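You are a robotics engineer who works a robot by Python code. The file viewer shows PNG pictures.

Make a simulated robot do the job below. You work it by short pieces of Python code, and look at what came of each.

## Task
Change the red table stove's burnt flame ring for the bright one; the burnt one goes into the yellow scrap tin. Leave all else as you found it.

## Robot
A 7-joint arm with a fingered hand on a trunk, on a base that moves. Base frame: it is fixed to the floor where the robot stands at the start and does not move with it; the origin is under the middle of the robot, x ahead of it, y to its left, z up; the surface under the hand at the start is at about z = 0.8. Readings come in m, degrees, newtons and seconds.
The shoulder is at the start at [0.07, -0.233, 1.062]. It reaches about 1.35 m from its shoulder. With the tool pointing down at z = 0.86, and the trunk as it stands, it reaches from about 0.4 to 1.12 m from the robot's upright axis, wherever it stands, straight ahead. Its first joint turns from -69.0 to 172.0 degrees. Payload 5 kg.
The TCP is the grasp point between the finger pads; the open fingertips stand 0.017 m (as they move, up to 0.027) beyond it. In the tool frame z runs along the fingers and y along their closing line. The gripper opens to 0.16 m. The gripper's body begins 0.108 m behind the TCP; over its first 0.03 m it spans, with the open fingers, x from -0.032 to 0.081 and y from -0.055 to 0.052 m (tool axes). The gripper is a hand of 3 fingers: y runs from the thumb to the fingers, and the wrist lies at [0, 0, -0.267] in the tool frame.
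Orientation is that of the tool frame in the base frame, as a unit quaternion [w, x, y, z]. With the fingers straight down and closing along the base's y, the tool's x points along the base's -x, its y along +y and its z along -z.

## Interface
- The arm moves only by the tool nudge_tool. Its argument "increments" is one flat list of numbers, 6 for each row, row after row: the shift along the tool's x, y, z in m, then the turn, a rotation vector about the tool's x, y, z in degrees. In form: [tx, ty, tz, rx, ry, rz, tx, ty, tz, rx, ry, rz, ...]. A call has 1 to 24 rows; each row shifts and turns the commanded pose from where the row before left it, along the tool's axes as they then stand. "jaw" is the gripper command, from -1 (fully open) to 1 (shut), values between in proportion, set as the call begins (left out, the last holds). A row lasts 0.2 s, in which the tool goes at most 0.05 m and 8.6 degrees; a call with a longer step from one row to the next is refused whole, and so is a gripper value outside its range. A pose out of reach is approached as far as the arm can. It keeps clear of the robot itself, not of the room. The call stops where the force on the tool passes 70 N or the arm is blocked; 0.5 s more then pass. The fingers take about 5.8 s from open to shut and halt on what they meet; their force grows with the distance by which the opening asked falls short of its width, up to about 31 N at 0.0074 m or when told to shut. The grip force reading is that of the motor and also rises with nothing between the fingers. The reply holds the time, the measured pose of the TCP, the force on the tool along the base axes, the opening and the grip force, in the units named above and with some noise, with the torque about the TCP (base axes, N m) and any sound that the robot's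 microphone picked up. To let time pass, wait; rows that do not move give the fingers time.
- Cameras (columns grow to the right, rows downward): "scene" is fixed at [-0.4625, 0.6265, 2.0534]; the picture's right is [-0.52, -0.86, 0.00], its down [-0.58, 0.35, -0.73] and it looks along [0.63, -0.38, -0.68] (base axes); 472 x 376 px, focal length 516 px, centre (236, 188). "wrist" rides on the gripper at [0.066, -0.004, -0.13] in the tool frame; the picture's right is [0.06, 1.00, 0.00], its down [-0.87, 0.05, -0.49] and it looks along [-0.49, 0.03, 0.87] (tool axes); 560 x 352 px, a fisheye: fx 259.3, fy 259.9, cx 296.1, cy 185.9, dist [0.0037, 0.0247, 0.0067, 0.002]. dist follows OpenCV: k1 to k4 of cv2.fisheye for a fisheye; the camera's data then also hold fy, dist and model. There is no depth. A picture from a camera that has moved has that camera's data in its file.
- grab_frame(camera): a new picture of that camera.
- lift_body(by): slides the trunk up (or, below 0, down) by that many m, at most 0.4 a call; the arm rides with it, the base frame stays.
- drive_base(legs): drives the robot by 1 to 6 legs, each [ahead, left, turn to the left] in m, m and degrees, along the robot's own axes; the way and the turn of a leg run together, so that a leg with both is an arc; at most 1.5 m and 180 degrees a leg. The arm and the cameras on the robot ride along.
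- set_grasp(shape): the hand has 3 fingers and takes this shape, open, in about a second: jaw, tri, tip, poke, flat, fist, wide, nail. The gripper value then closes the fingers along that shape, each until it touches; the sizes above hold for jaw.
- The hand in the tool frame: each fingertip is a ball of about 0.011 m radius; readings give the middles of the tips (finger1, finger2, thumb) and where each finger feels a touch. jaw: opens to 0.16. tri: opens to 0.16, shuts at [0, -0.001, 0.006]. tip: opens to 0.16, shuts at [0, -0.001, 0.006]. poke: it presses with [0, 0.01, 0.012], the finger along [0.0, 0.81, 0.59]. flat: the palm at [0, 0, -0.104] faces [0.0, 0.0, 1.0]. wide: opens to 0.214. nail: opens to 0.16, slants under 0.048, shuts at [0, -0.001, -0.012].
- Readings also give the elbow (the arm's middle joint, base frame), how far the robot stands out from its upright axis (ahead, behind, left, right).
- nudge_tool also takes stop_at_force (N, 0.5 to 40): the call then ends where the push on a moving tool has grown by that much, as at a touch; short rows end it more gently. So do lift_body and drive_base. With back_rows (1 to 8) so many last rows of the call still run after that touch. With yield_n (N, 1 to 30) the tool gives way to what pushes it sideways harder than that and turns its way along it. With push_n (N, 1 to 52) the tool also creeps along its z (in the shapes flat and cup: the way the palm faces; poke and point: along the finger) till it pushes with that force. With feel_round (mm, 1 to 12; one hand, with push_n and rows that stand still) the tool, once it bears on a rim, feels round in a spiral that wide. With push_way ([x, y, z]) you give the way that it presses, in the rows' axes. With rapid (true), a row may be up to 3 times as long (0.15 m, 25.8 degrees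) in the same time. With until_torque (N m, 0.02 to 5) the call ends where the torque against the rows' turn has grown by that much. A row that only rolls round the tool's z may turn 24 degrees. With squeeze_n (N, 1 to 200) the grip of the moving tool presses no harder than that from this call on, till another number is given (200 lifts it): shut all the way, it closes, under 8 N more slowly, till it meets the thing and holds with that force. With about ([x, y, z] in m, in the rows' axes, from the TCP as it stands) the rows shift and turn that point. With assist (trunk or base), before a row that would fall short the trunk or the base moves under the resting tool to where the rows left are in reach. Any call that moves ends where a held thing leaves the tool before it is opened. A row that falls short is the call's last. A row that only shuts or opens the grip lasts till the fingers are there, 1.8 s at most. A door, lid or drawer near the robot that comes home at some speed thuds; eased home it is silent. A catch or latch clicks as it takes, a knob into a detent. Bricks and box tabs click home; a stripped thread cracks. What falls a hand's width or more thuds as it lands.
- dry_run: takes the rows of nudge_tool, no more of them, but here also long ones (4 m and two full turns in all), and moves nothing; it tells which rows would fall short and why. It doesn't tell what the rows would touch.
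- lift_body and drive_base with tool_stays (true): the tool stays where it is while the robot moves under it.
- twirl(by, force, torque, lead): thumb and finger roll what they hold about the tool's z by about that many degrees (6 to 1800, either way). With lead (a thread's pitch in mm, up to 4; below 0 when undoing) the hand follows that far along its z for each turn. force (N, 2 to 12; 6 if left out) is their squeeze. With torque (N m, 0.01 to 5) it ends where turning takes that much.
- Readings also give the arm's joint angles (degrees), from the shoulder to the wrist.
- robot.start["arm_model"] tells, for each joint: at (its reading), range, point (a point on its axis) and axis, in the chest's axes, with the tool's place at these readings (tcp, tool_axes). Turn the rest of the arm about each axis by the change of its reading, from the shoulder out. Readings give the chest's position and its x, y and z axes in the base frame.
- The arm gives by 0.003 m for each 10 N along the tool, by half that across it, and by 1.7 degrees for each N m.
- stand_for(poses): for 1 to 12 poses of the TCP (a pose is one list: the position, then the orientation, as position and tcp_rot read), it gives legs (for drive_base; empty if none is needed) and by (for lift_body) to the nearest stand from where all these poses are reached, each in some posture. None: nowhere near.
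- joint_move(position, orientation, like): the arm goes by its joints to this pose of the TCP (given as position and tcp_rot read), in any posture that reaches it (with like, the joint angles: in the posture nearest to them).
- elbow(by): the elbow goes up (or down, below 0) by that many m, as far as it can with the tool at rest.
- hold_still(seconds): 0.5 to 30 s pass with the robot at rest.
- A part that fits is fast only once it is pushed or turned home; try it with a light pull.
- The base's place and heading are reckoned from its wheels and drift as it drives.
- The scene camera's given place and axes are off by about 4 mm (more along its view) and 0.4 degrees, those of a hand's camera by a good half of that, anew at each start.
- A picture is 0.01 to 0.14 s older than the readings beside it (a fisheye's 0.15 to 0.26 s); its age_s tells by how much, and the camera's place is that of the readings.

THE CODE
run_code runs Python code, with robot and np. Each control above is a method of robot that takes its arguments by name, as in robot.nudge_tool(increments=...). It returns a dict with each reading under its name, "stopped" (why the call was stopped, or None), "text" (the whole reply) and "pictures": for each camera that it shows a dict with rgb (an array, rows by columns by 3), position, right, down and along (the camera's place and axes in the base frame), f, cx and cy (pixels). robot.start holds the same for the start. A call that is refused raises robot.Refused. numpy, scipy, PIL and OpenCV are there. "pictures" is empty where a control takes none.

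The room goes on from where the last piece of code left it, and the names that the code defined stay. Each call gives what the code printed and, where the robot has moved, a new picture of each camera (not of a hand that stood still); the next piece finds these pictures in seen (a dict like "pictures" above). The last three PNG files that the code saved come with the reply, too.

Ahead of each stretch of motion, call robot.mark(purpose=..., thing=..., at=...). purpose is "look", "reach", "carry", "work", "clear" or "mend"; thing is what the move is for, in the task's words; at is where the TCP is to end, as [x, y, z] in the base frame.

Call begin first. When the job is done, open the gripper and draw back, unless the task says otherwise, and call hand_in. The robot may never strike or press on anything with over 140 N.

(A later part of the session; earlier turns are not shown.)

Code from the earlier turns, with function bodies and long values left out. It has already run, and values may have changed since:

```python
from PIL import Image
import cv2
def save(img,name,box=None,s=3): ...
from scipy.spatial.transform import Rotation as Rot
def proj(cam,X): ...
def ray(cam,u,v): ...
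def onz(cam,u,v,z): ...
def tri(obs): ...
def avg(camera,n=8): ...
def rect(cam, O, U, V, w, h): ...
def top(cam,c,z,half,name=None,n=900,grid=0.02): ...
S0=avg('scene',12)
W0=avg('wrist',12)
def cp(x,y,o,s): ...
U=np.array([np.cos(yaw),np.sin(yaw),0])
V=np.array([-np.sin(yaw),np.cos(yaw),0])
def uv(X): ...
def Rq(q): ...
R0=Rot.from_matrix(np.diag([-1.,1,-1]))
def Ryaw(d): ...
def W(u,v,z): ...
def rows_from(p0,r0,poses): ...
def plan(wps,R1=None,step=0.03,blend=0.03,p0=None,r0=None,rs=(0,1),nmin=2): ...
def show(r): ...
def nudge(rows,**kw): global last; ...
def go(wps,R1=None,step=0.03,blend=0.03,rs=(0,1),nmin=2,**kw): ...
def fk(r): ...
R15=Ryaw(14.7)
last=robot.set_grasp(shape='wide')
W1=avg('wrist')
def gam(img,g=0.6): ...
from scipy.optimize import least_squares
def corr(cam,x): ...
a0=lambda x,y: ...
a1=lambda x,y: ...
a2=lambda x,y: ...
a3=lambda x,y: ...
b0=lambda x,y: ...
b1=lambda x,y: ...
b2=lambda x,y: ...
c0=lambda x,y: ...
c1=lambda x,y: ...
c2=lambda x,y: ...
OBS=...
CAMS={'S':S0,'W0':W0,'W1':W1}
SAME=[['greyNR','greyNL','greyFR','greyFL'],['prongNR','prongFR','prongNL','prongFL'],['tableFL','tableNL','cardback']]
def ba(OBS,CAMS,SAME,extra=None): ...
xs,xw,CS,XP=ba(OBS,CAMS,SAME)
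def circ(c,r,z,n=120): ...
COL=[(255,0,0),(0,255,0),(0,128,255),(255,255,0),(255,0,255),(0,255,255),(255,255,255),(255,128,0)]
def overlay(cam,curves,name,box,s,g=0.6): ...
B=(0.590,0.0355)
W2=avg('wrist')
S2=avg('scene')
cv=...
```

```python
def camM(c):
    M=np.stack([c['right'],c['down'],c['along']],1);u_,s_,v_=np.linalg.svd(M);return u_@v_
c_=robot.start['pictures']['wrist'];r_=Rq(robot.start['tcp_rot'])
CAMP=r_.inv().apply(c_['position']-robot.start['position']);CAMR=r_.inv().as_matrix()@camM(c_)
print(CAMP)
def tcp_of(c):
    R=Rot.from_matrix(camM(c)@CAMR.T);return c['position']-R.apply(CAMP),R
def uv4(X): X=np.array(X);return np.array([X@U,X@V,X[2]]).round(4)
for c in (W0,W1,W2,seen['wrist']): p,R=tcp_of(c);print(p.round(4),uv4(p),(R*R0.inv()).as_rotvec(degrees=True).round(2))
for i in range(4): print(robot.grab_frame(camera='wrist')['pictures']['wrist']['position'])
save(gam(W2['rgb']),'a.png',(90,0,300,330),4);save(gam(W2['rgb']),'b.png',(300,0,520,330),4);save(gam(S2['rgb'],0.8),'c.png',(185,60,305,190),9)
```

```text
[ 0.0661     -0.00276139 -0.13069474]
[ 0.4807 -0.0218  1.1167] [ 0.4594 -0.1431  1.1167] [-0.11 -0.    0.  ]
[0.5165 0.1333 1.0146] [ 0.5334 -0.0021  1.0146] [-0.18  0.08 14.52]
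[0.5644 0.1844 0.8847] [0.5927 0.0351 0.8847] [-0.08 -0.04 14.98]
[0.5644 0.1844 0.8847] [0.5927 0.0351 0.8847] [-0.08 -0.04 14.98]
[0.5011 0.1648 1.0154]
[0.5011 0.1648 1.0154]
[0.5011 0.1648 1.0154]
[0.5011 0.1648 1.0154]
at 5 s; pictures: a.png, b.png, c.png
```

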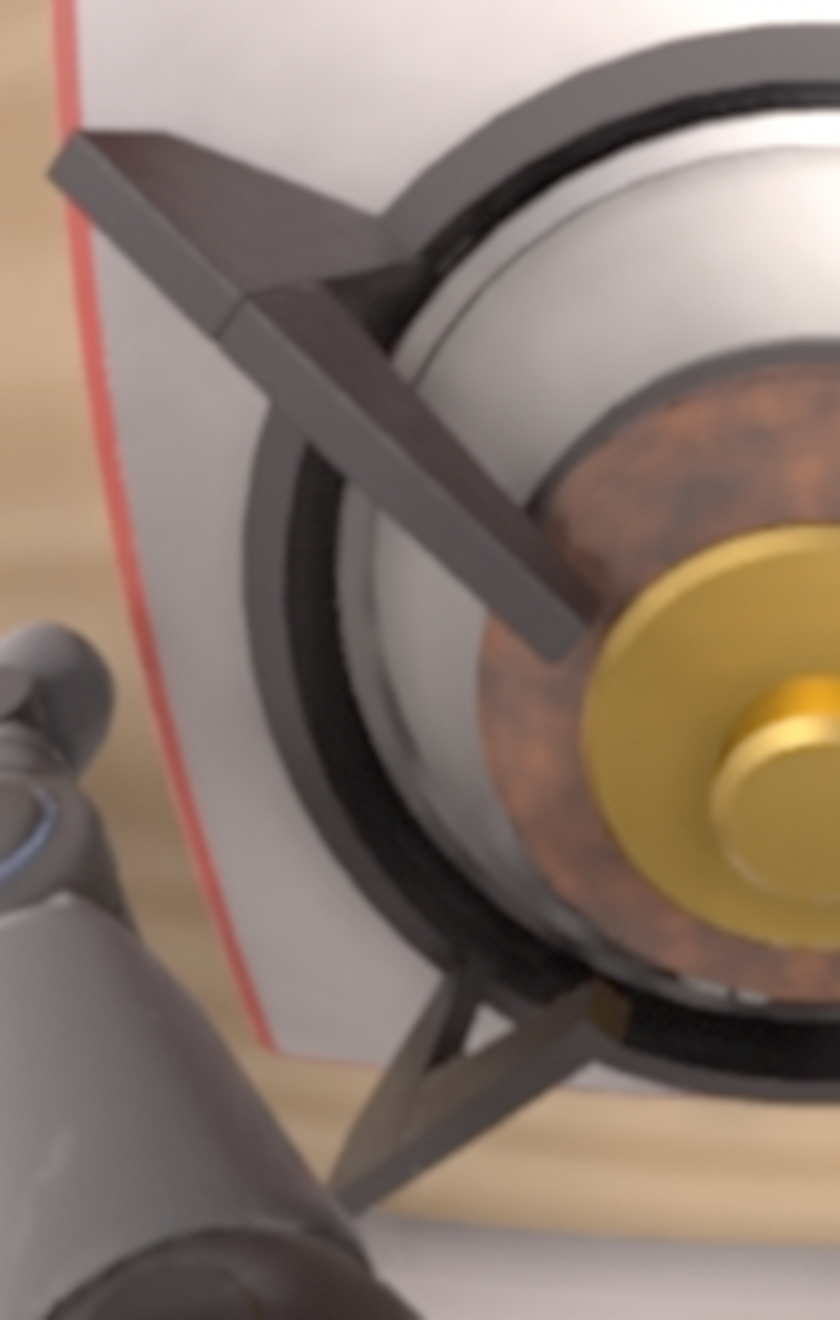

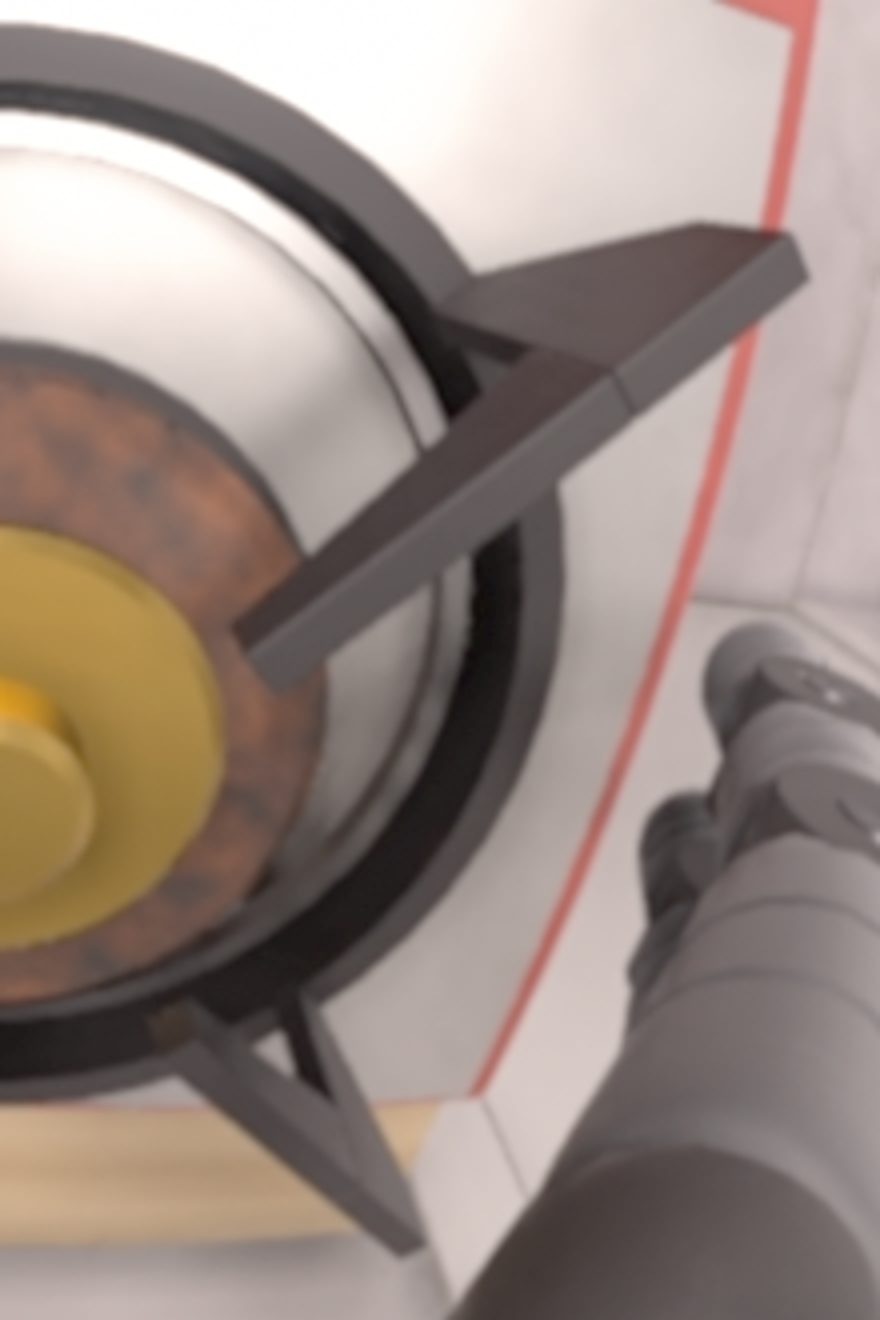

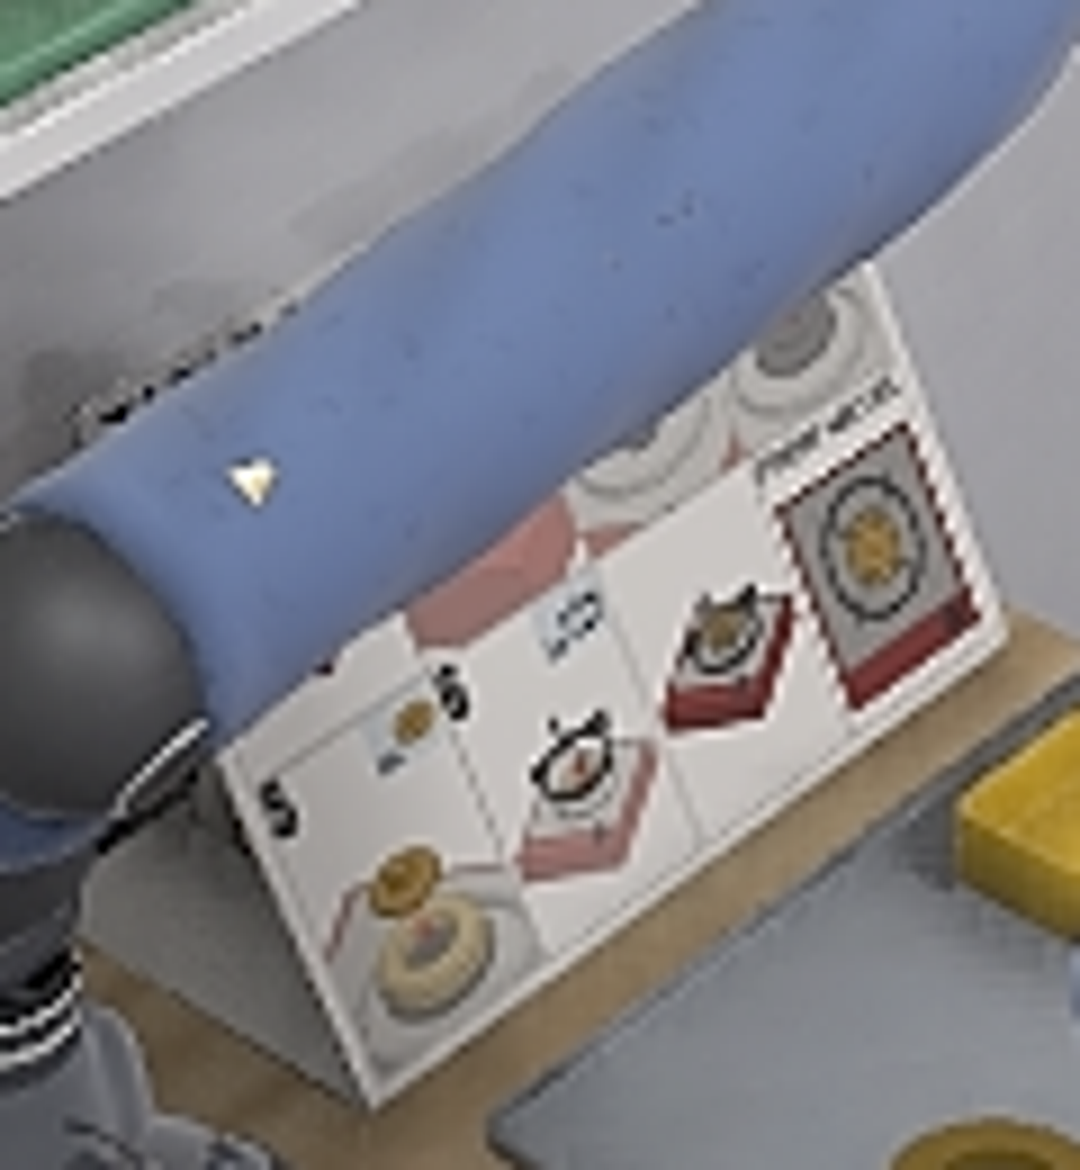

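```python
CAMP=np.array([0.066,-0.004,-0.130])
d0=lambda x,y:('W2',)+cp(x,y,(90,0),4); d1=lambda x,y:('W2',)+cp(x,y,(300,0),4)
OBS['prongNR']=[a2(1075,415),c0(228,345),d0(61,153)]
OBS['prongNL'].append(d1(799,254));OBS['prongNRin'].append(d0(571,643));OBS['prongNLin'].append(d1(261,675))
OBS['prongFL'].append(d1(414,1252));OBS['prongFR'].append(d0(340,1208));OBS['greyNL'].append(d1(792,28));OBS['greyFR'].append(d0(276,1049));OBS['greyFL'].append(d1(470,1097))
OBS['capknob'].append(('W2',)+cp(645,575,(100,30),3.3))
OBS.pop('tinNL')
CAMS['W2']=W2
xs,xw,CS,XP=ba(OBS,CAMS,SAME)
print(uv4(np.mean([XP[k] for k in SAME[1]],0)),uv4(tcp_of(W2)[0]))
def fitcirc(obs,z=None,z0=0.88):
    # obs: (cam,u,v) points on a level circle
    def res(x):
        zz=x[3] if z is None else z
        return [np.hypot(*(uv4f(onz(c,u,v,zz))[:2]-x[:2]))-x[2] for c,u,v in obs]
    P=np.array([uv4f(onz(c,u,v,z0 if z is None else z)) for c,u,v in obs]);m=P.mean(0)
    s=least_squares(res,[m[0],m[1],np.linalg.norm(P-m,axis=1).mean(),z0 if z is None else z],x_scale=0.01);return s.x.round(4),np.round(np.std(s.fun),4)
def uv4f(X): return np.array([X@U,X@V,X[2]])
O=lambda L:[(CS[c],u,v) for c,u,v in L]
e0=lambda x,y:('W1',)+cp(x,y,(235,75),6)
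print('hoop top outer',fitcirc(O([d0(245,560),d0(270,410),d0(450,150),d0(600,62),d0(830,24),d0(300,790),d0(400,930),d0(800,1100),d1(200,65),d1(400,195),d1(565,570),d1(500,800),d1(380,940),d1(100,1092),e0(60,540),e0(110,740),e0(520,941),e0(995,480),e0(930,720),e0(380,920)])))
```

```text
scene [-0.0005  0.0015 -0.005 ] [-0.44 -0.01 -0.16] wrist [-0.001   0.0019  0.0007] [-0.06 -0.11  0.02]
capknob [0.5943 0.0349 0.9156] [[0.1, 0.2], [0.3, -0.3], [-0.2, 0.7], [0.0, -0.1]]
greyNR [ 0.475  -0.091   0.8616] [[0.6, -0.5], [-0.0, 0.3], [0.2, -0.2]]
greyNL [0.4737 0.1587 0.8617] [[-0.1, 0.1], [-0.2, -0.2], [-0.6, 0.1], [0.3, -0.0]]
greyFR [ 0.7077 -0.0895  0.8616] [[0.8, -0.1], [-0.1, -0.1], [0.1, -0.3], [0.1, 0.4]]
greyFL [0.7053 0.1606 0.8619] [[-0.0, 0.6], [0.1, 0.1], [-0.1, -0.0]]
prongNR [ 0.5192 -0.0416  0.9273] [[-0.2, 0.2], [-0.2, 0.0], [0.1, -0.0]]
prongFR [ 0.6709 -0.0395  0.9262] [[-0.1, 0.6], [-0.1, 0.2], [0.6, -0.6], [-0.4, 0.5]]
prongNL [0.5179 0.1106 0.9272] [[-0.1, -1.0], [-0.2, 0.0], [0.0, 0.1]]
prongFL [0.6698 0.1115 0.9272] [[0.1, 0.2], [0.1, 0.3], [-0.1, -0.2]]
prongNRin [0.5689 0.0092 0.9265] [[-0.0, 0.4], [0.1, 0.1], [-0.0, -0.1]]
prongNLin [0.5686 0.0604 0.9273] [[-0.1, -0.1], [0.3, 0.8], [-0.1, -0.2]]
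ring [ 0.461  -0.3474  0.8206] [[0.4, 0.2], [0.3, 0.2], [-0.1, -0.1]]
matFL [ 0.6416 -0.2437  0.8071] [[-0.1, -0.9], [-0.1, 0.3], [0.2, -0.6]]
card [ 0.6819 -0.2239  0.8043] [[0.2, 0.3], [0.0, -0.1], [-0.0, 0.2]]
cardback [ 0.8752 -0.2168  0.8004] [[-0.2, 0.2], [-0.5, 0.1], [0.2, -0.1]]
tinFL [ 0.6113 -0.496   0.8449] [[-0.0, -0.0], [0.0, -0.0]]
tableFL [0.8533 0.2082 0.8004] [[-0.5, -0.5], [-0.1, -0.6]]
tableNL [0.3335 0.1857 0.8   ] [[-0.2, -0.8], [0.1, -0.3]]
cardR [ 0.6942 -0.6335  0.812 ] [[-0.1, -0.2], [0.0, -0.1]]
[0.5944 0.0353 0.927 ] [0.5926 0.0364 0.8854]
hoop top outer (array([0.5958, 0.0345, 0.0925, 0.8769]), np.float64(0.0008))
at 5 s; pictures: none, as the robot has not moved
```

```python
LOG=[]
def sync():
    # low-noise pose from the hand camera's data
    c=robot.grab_frame(camera='wrist')['pictures']['wrist'];p,R=tcp_of(c);LOG.append((last['position'],c['position'],R))
    return p,R
def go(wps,R1=None,step=0.03,blend=0.03,rs=(0,1),nmin=2,tail=0,**kw):
    p,R=sync()
    r=nudge(plan(wps,R1,step,blend,p0=p,r0=R,rs=rs,nmin=nmin)+[0.]*6*tail,**kw);where();return r
def where():
    p,R=sync();print('  at uv',uv4(p),'rot',(R*R15.inv()).as_rotvec(degrees=True).round(2));return p,R
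B=(0.5948,0.0352)
go([W(*B,0.873)],R15,step=0.008)
r=nudge([0.]*18,jaw=1,squeeze_n=20);print(r['text']);where()
W3=avg('wrist',4);S3=avg('scene',6)
save(gam(W3['rgb']),'a.png',None,2.5);save(gam(S3['rgb'],0.7),'b.png',(120,130,270,280),7)
```

```text
{'stopped': None, 'clock': 6.4, 'position': [0.5673, 0.1858, 0.8716], 'tcp_rot': [0.0, -0.13, 0.992, -0.001], 'wrist_force': [-0.7, -0.9, 0.0], 'moment': [0.01, 0.01, -0.03], 'opening': 0.2139, 'grip_force': 0.2, 'shape': 'wide', 'fingertips': [[0.0151, 0.1181, -0.0109], [-0.0157, 0.1189, -0.0104], [-0.0004, -0.118, -0.0148]], 'joint angles': [126.7, 2.5, -108.2, 111.7, -60.9, 27.9, 95.7], 'elbow': [0.5292, -0.2232, 1.3897], "joints allow a turn about the tool's z of": [80.0, -280.0], 'chest position': [0.004, -0.0007, 1.0611]}
  at uv [0.5953 0.0354 0.8717] rot [ 0.04 -0.1   0.22]
{'stopped': None, 'clock': 8.5, 'position': [0.5677, 0.185, 0.8725], 'tcp_rot': [0.001, -0.13, 0.992, -0.001], 'wrist_force': [0.1, -1.0, 4.0], 'mean force': [0.09, -0.27, 1.38], 'moment': [-0.01, -0.01, 0.01], 'opening': 0.1831, 'grip_force': 19.6, 'shape': 'wide', 'fingertips': [[0.0141, 0.0986, 0.0011], [-0.0155, 0.0993, 0.0015], [-0.0003, -0.1008, 0.0002]], 'touch': [[0.0139, 0.0905, -0.0086], [-0.0146, 0.0904, -0.0085], [0.0, -0.0909, -0.0095]], 'joint angles': [126.7, 2.5, -108.1, 111.6, -61.0, 27.9, 95.6], 'elbow': [0.5278, -0.2225, 1.3896], "joints allow a turn about the tool's z of": [80.0, -280.0], 'chest position': [0.0038, -0.0008, 1.0611]}
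clock: 8.5
position: [0.5677, 0.185, 0.8725]
tcp_rot: [0.001, -0.13, 0.992, -0.001]
wrist_force: [0.1, -1.0, 4.0]
mean force: [0.09, -0.27, 1.38]
moment: [-0.01, -0.01, 0.01]
opening: 0.1831
grip_force: 19.6
shape: wide
fingertips: [[0.0141, 0.0986, 0.0011], [-0.0155, 0.0993, 0.0015], [-0.0003, -0.1008, 0.0002]]
touch: [[0.0139, 0.0905, -0.0086], [-0.0146, 0.0904, -0.0085], [0.0, -0.0909, -0.0095]]
joint angles: [126.7, 2.5, -108.1, 111.6, -61.0, 27.9, 95.6]
elbow: [0.5278, -0.2225, 1.3896]
joints allow a turn about the tool's z of: [80.0, -280.0]
trunk travel left (down, up): [-0.452, 0.488]
robot x, y, heading: [-0.002, 0.001, 0.1]
stands out: [0.627, 0.28, 0.3, 0.316]
chest position: [0.0038, -0.0008, 1.0611]
chest axes: [[1.0, 0.0, -0.0039], [0.0, 1.0, 0.0013], [0.0039, -0.0013, 1.0]]
  at uv [0.5948 0.0363 0.8718] rot [ 0.07 -0.15  0.3 ]
at 9 s; pictures: scene, wrist, a.png, b.png
```

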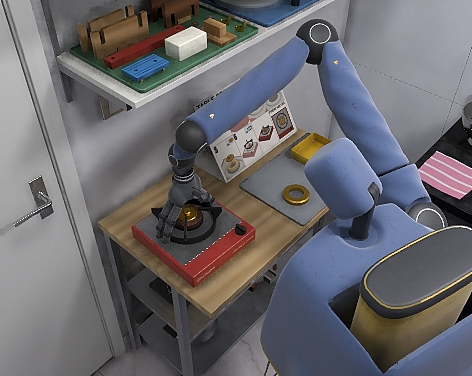

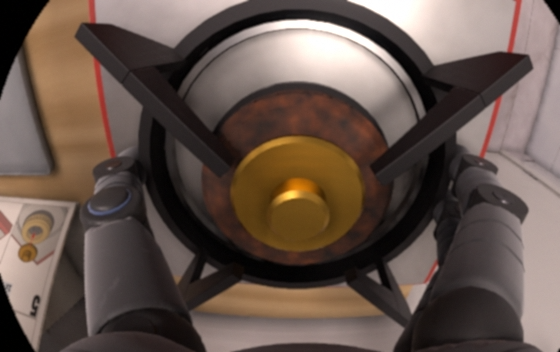

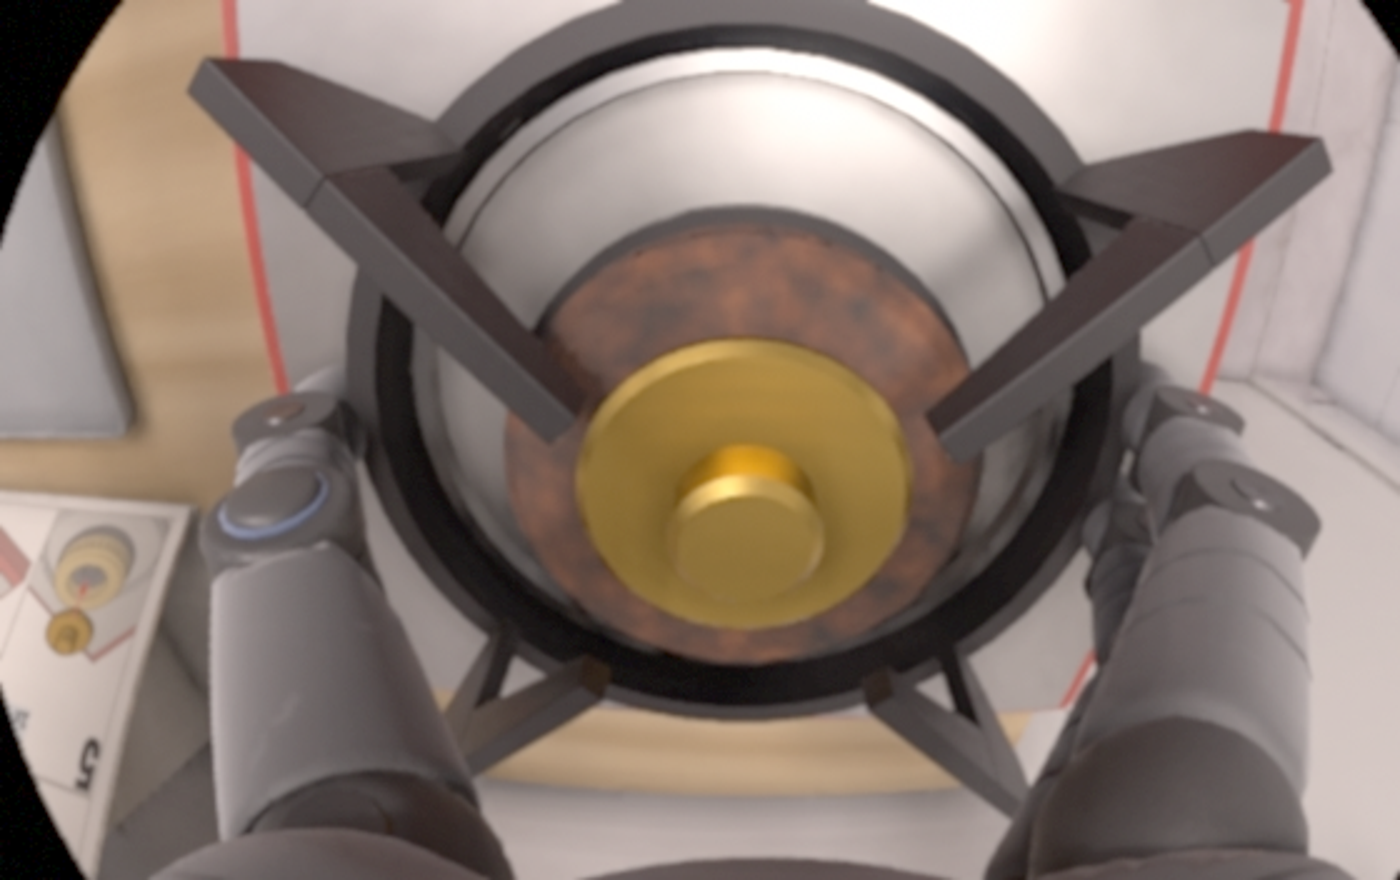

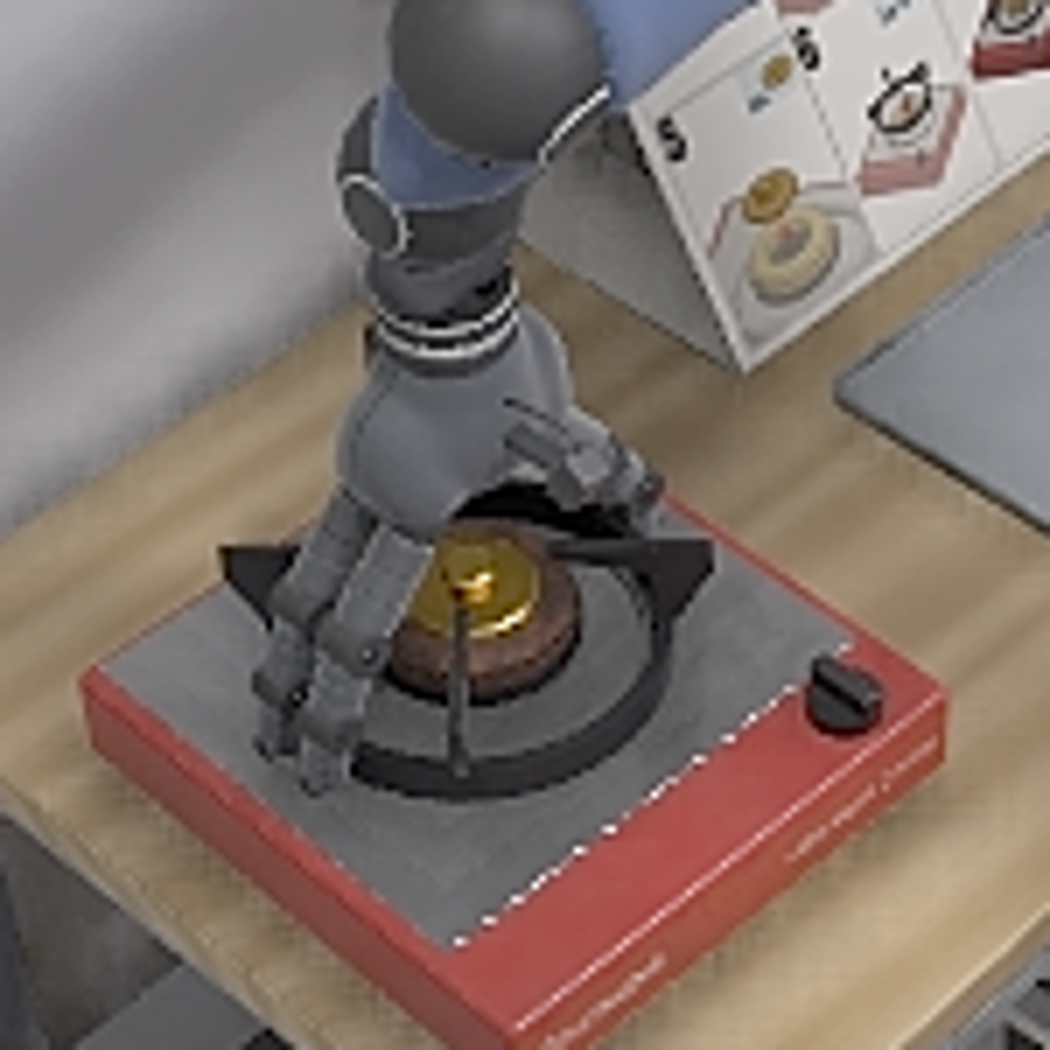

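```python
G_home,G_R=sync()
robot.mark(purpose='carry',thing="the stove's pan support",at=list(W(0.565,-0.222,0.815)))
r=nudge([0,0,-.003,0,0,0, 0,0,-.005,0,0,0, 0,0,-.008,0,0,0, 0,0,-.014,0,0,0, 0,0,-.018,0,0,0, 0,0,-.018,0,0,0, 0,0,-.009,0,0,0]);where()
W4=avg('wrist',4);S4=avg('scene',6)
save(gam(W4['rgb']),'a.png',None,2.5);save(gam(S4['rgb'],0.7),'b.png',(120,130,270,280),7)
```

```text
{'stopped': None, 'clock': 10.4, 'position': [0.5667, 0.1853, 0.9469], 'tcp_rot': [0.0, -0.13, 0.992, -0.001], 'wrist_force': [0.5, 0.4, -6.7], 'moment': [-0.06, 0.03, -0.01], 'opening': 0.1831, 'grip_force': 19.9, 'shape': 'wide', 'fingertips': [[0.0141, 0.0986, 0.0011], [-0.0155, 0.0993, 0.0015], [-0.0003, -0.1008, 0.0002]], 'touch': [[0.0142, 0.0887, -0.0092], [-0.0141, 0.0892, -0.0085], [-0.0002, -0.091, -0.0087]], 'joint angles': [131.9, 3.7, -105.7, 109.6, -62.8, 34.8, 93.7], 'elbow': [0.4955, -0.2347, 1.4275], "joints allow a turn about the tool's z of": [80.0, -280.0], 'chest position': [0.0042, -0.0005, 1.0615]}
  at uv [0.5957 0.0359 0.9469] rot [ 0.06 -0.2   0.25]
at 10 s; pictures: scene, wrist, a.png, b.png
```

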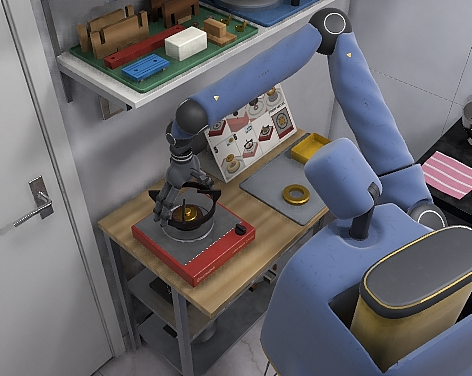

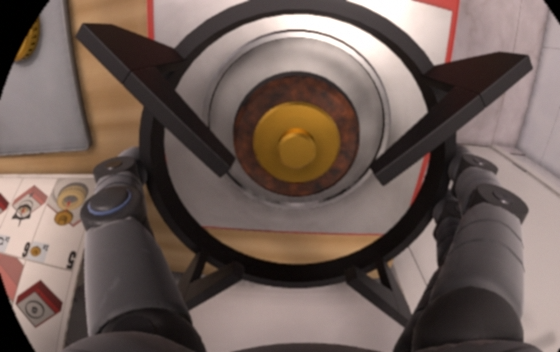

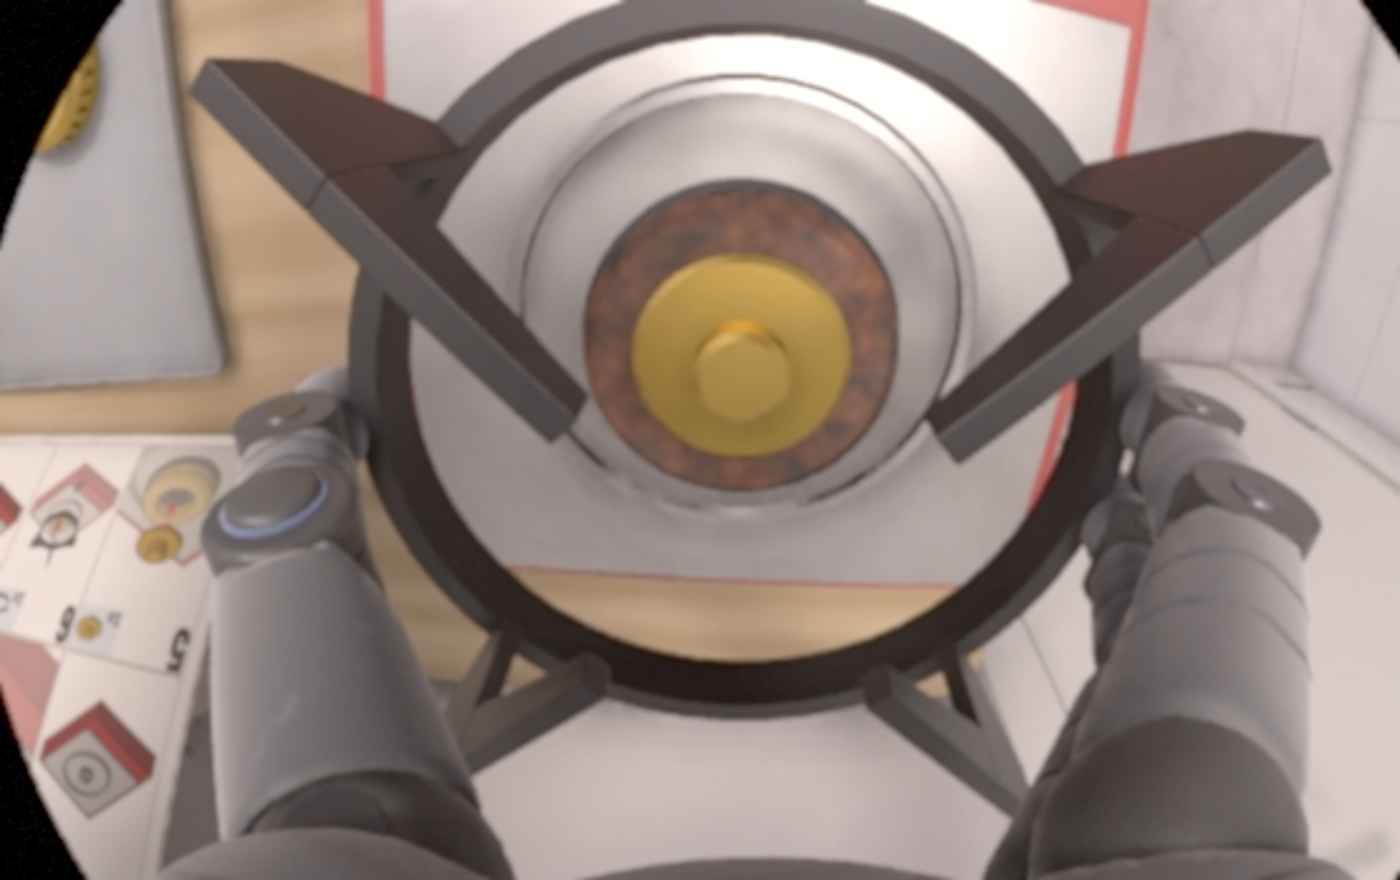

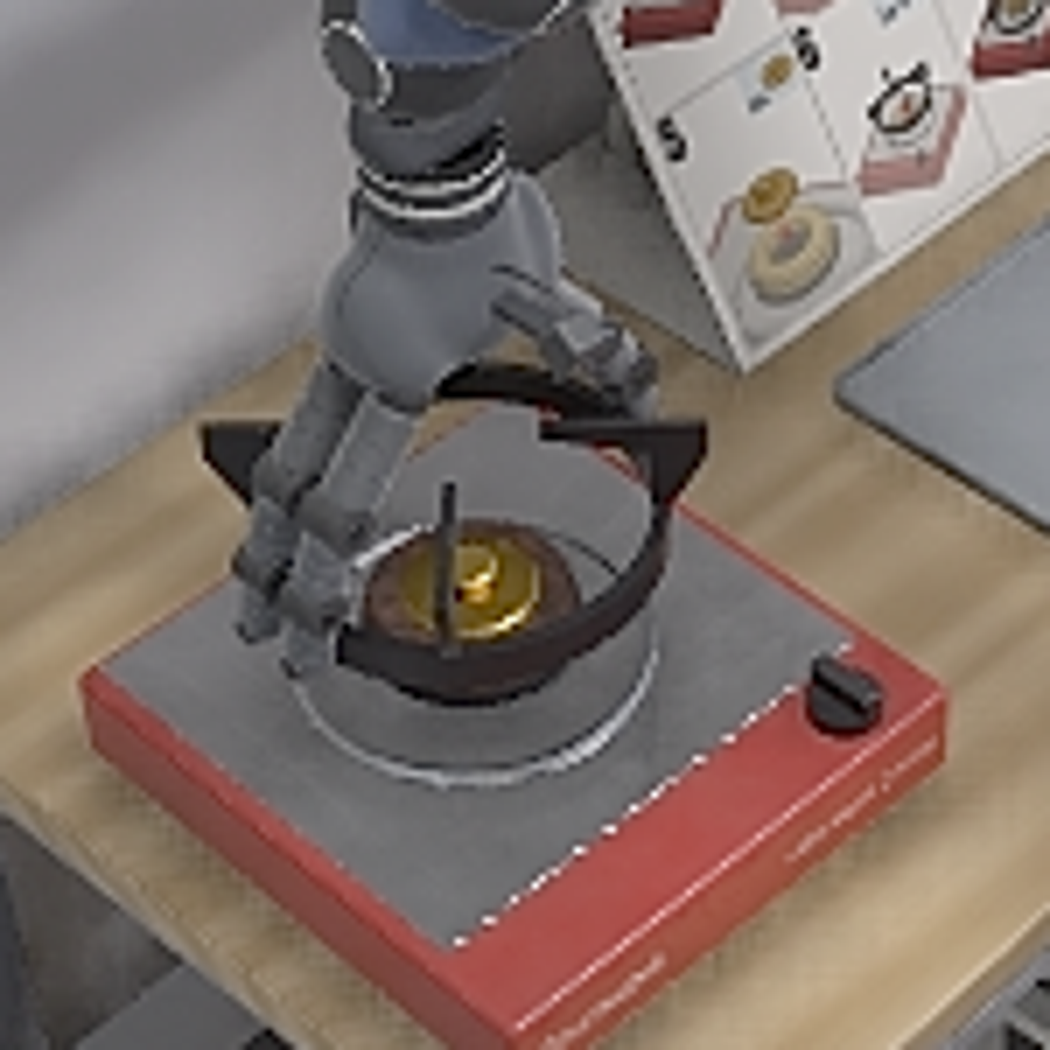

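```python
R60=Ryaw(59.7)
tiltax=(U-0.15*V);tiltax/=np.linalg.norm(tiltax)
RG=Rot.from_rotvec(-np.radians(1.8)*tiltax)*R60
PG=(0.565,-0.224)
p,R=sync();rows=plan([W(*PG,0.947),W(*PG,0.835)],RG,0.025,0.04,p0=p,r0=R,rs=(0,0.7))
print(len(rows)//6,robot.dry_run(increments=rows)['text'])
nudge(rows,squeeze_n=26);where()
W5=avg('wrist',4);S5=avg('scene',6)
save(gam(W5['rgb']),'a.png',None,2.5);save(gam(S5['rgb'],0.7),'b.png',(150,110,330,260),6)
```

```text
16 every row is in reach
fingertips at the last pose, as now bent (base frame): [[0.508, -0.038, 0.831], [0.523, -0.012, 0.83], [0.687, -0.127, 0.836]]
{'stopped': None, 'clock': 14.1, 'position': [0.5996, -0.0742, 0.8333], 'tcp_rot': [-0.009, -0.493, 0.87, -0.014], 'wrist_force': [0.3, -0.2, -5.6], 'moment': [-0.03, 0.01, -0.02], 'opening': 0.1827, 'grip_force': 26.1, 'shape': 'wide', 'fingertips': [[0.0151, 0.0964, 0.0007], [-0.0145, 0.0978, 0.0005], [-0.0003, -0.1008, 0.0002]], 'touch': [[0.0137, 0.089, -0.0091], [-0.0135, 0.0893, -0.0085], [-0.0001, -0.0911, -0.009]], 'joint angles': [131.4, 23.5, -124.1, 125.3, -58.4, 22.3, 37.0], 'elbow': [0.4805, -0.4252, 1.3954], "joints allow a turn about the tool's z of": [130.0, -210.0], 'chest position': [0.0047, -0.0023, 1.0611]}
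  at uv [ 0.5601 -0.2242  0.8332] rot [-1.75  0.7  44.57]
at 14 s; pictures: scene, wrist, a.png, b.png
```

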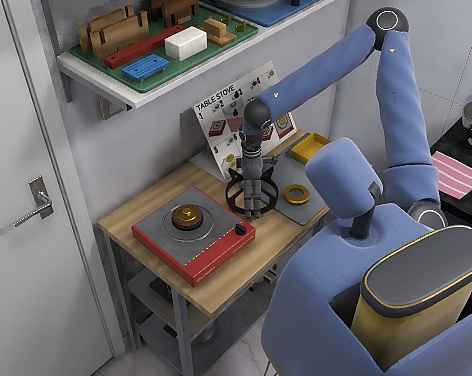

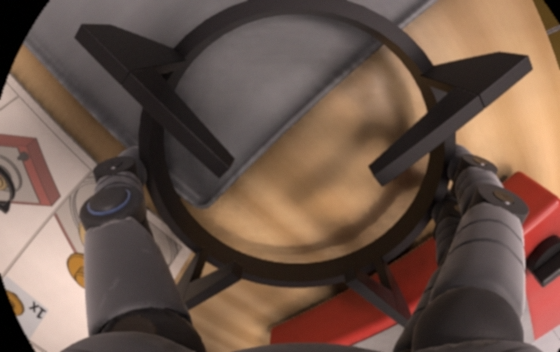

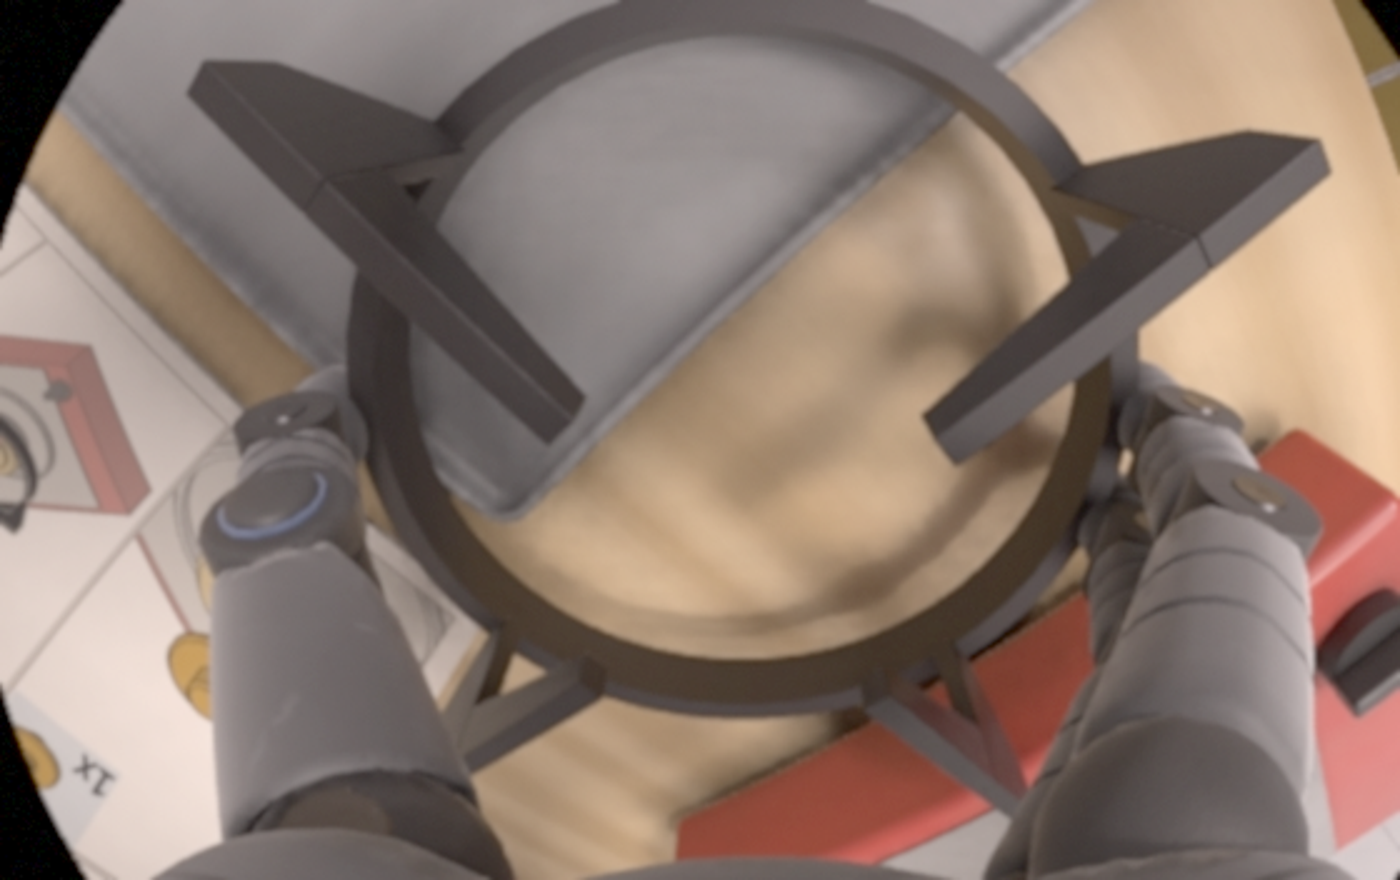

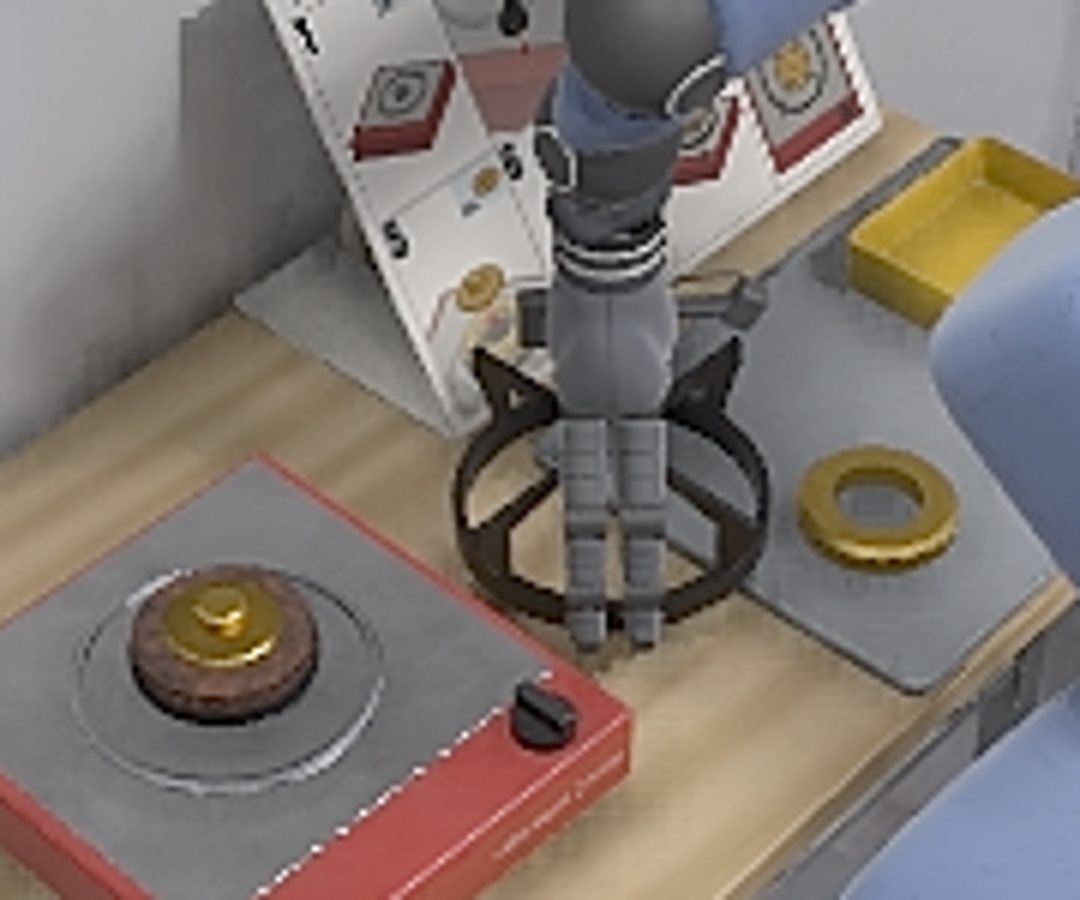

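```python
r=go([W(0.564,-0.224,0.822),W(0.564,-0.224,0.809)],None,step=0.003,blend=0.004,stop_at_force=5);print(r['text'])
```

```text
{'stopped': "stopped in row 7: the force on the tool changed by as much as was asked; the commanded pose now lies on the row's line, as far along as the tool got", 'clock': 16.0, 'position': [0.6035, -0.0739, 0.8225], 'tcp_rot': [-0.006, -0.494, 0.869, -0.016], 'wrist_force': [-0.4, -0.4, -5.4], 'moment': [0.0, -0.07, 0.01], 'opening': 0.1835, 'grip_force': 26.2, 'shape': 'wide', 'fingertips': [[0.0151, 0.0964, 0.0007], [-0.0145, 0.0978, 0.0005], [-0.0003, -0.1008, 0.0002]], 'touch': [[0.0144, 0.0889, -0.0089], [-0.0142, 0.0878, -0.0085], [0.0003, -0.0917, -0.0088]], 'joint angles': [130.3, 23.2, -124.3, 125.0, -58.4, 21.0, 37.0], 'elbow': [0.4897, -0.4229, 1.3901], "joints allow a turn about the tool's z of": [130.0, -210.0], 'chest position': [0.0048, -0.0023, 1.061], 'stopped in row 7': "the force on the tool changed by as much as was asked; the commanded pose now lies on the row's line, as far along as the tool got"}
  at uv [ 0.5655 -0.2243  0.8231] rot [-2.02  0.45 44.51]
clock: 16.0
position: [0.6035, -0.0739, 0.8225]
tcp_rot: [-0.006, -0.494, 0.869, -0.016]
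wrist_force: [-0.4, -0.4, -5.4]
moment: [0.0, -0.07, 0.01]
opening: 0.1835
grip_force: 26.2
shape: wide
fingertips: [[0.0151, 0.0964, 0.0007], [-0.0145, 0.0978, 0.0005], [-0.0003, -0.1008, 0.0002]]
touch: [[0.0144, 0.0889, -0.0089], [-0.0142, 0.0878, -0.0085], [0.0003, -0.0917, -0.0088]]
joint angles: [130.3, 23.2, -124.3, 125.0, -58.4, 21.0, 37.0]
elbow: [0.4897, -0.4229, 1.3901]
joints allow a turn about the tool's z of: [130.0, -210.0]
trunk travel left (down, up): [-0.452, 0.488]
robot x, y, heading: [-0.002, 0.001, 0.1]
stands out: [0.71, 0.28, 0.28, 0.522]
chest position: [0.0048, -0.0023, 1.061]
chest axes: [[1.0, 0.0, -0.0044], [0.0, 1.0, 0.0029], [0.0044, -0.0029, 1.0]]
stopped in row 7: the force on the tool changed by as much as was asked; the commanded pose now lies on the row's line, as far along as the tool got
at 16 s; pictures: scene, wrist
```

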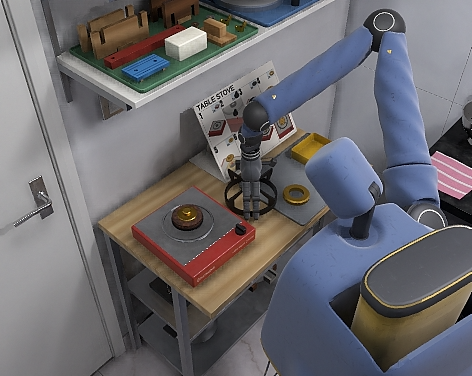

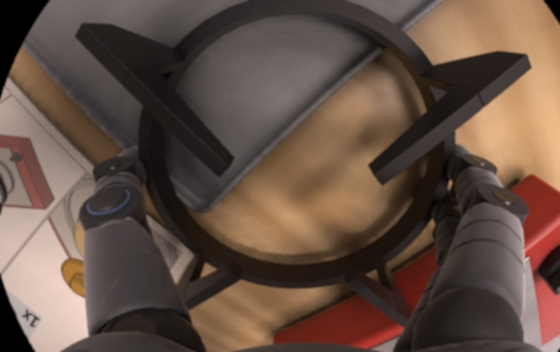

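```python
W6=avg('wrist',6);S6=avg('scene',6)
save(gam(W6['rgb']),'a.png',(130,100,330,300),6);save(gam(W5['rgb']),'b.png',(130,100,330,300),6);save(gam(W3['rgb']),'c.png',(0,100,100,230),8)
```

```text
at 16 s; pictures: a.png, b.png, c.png
```

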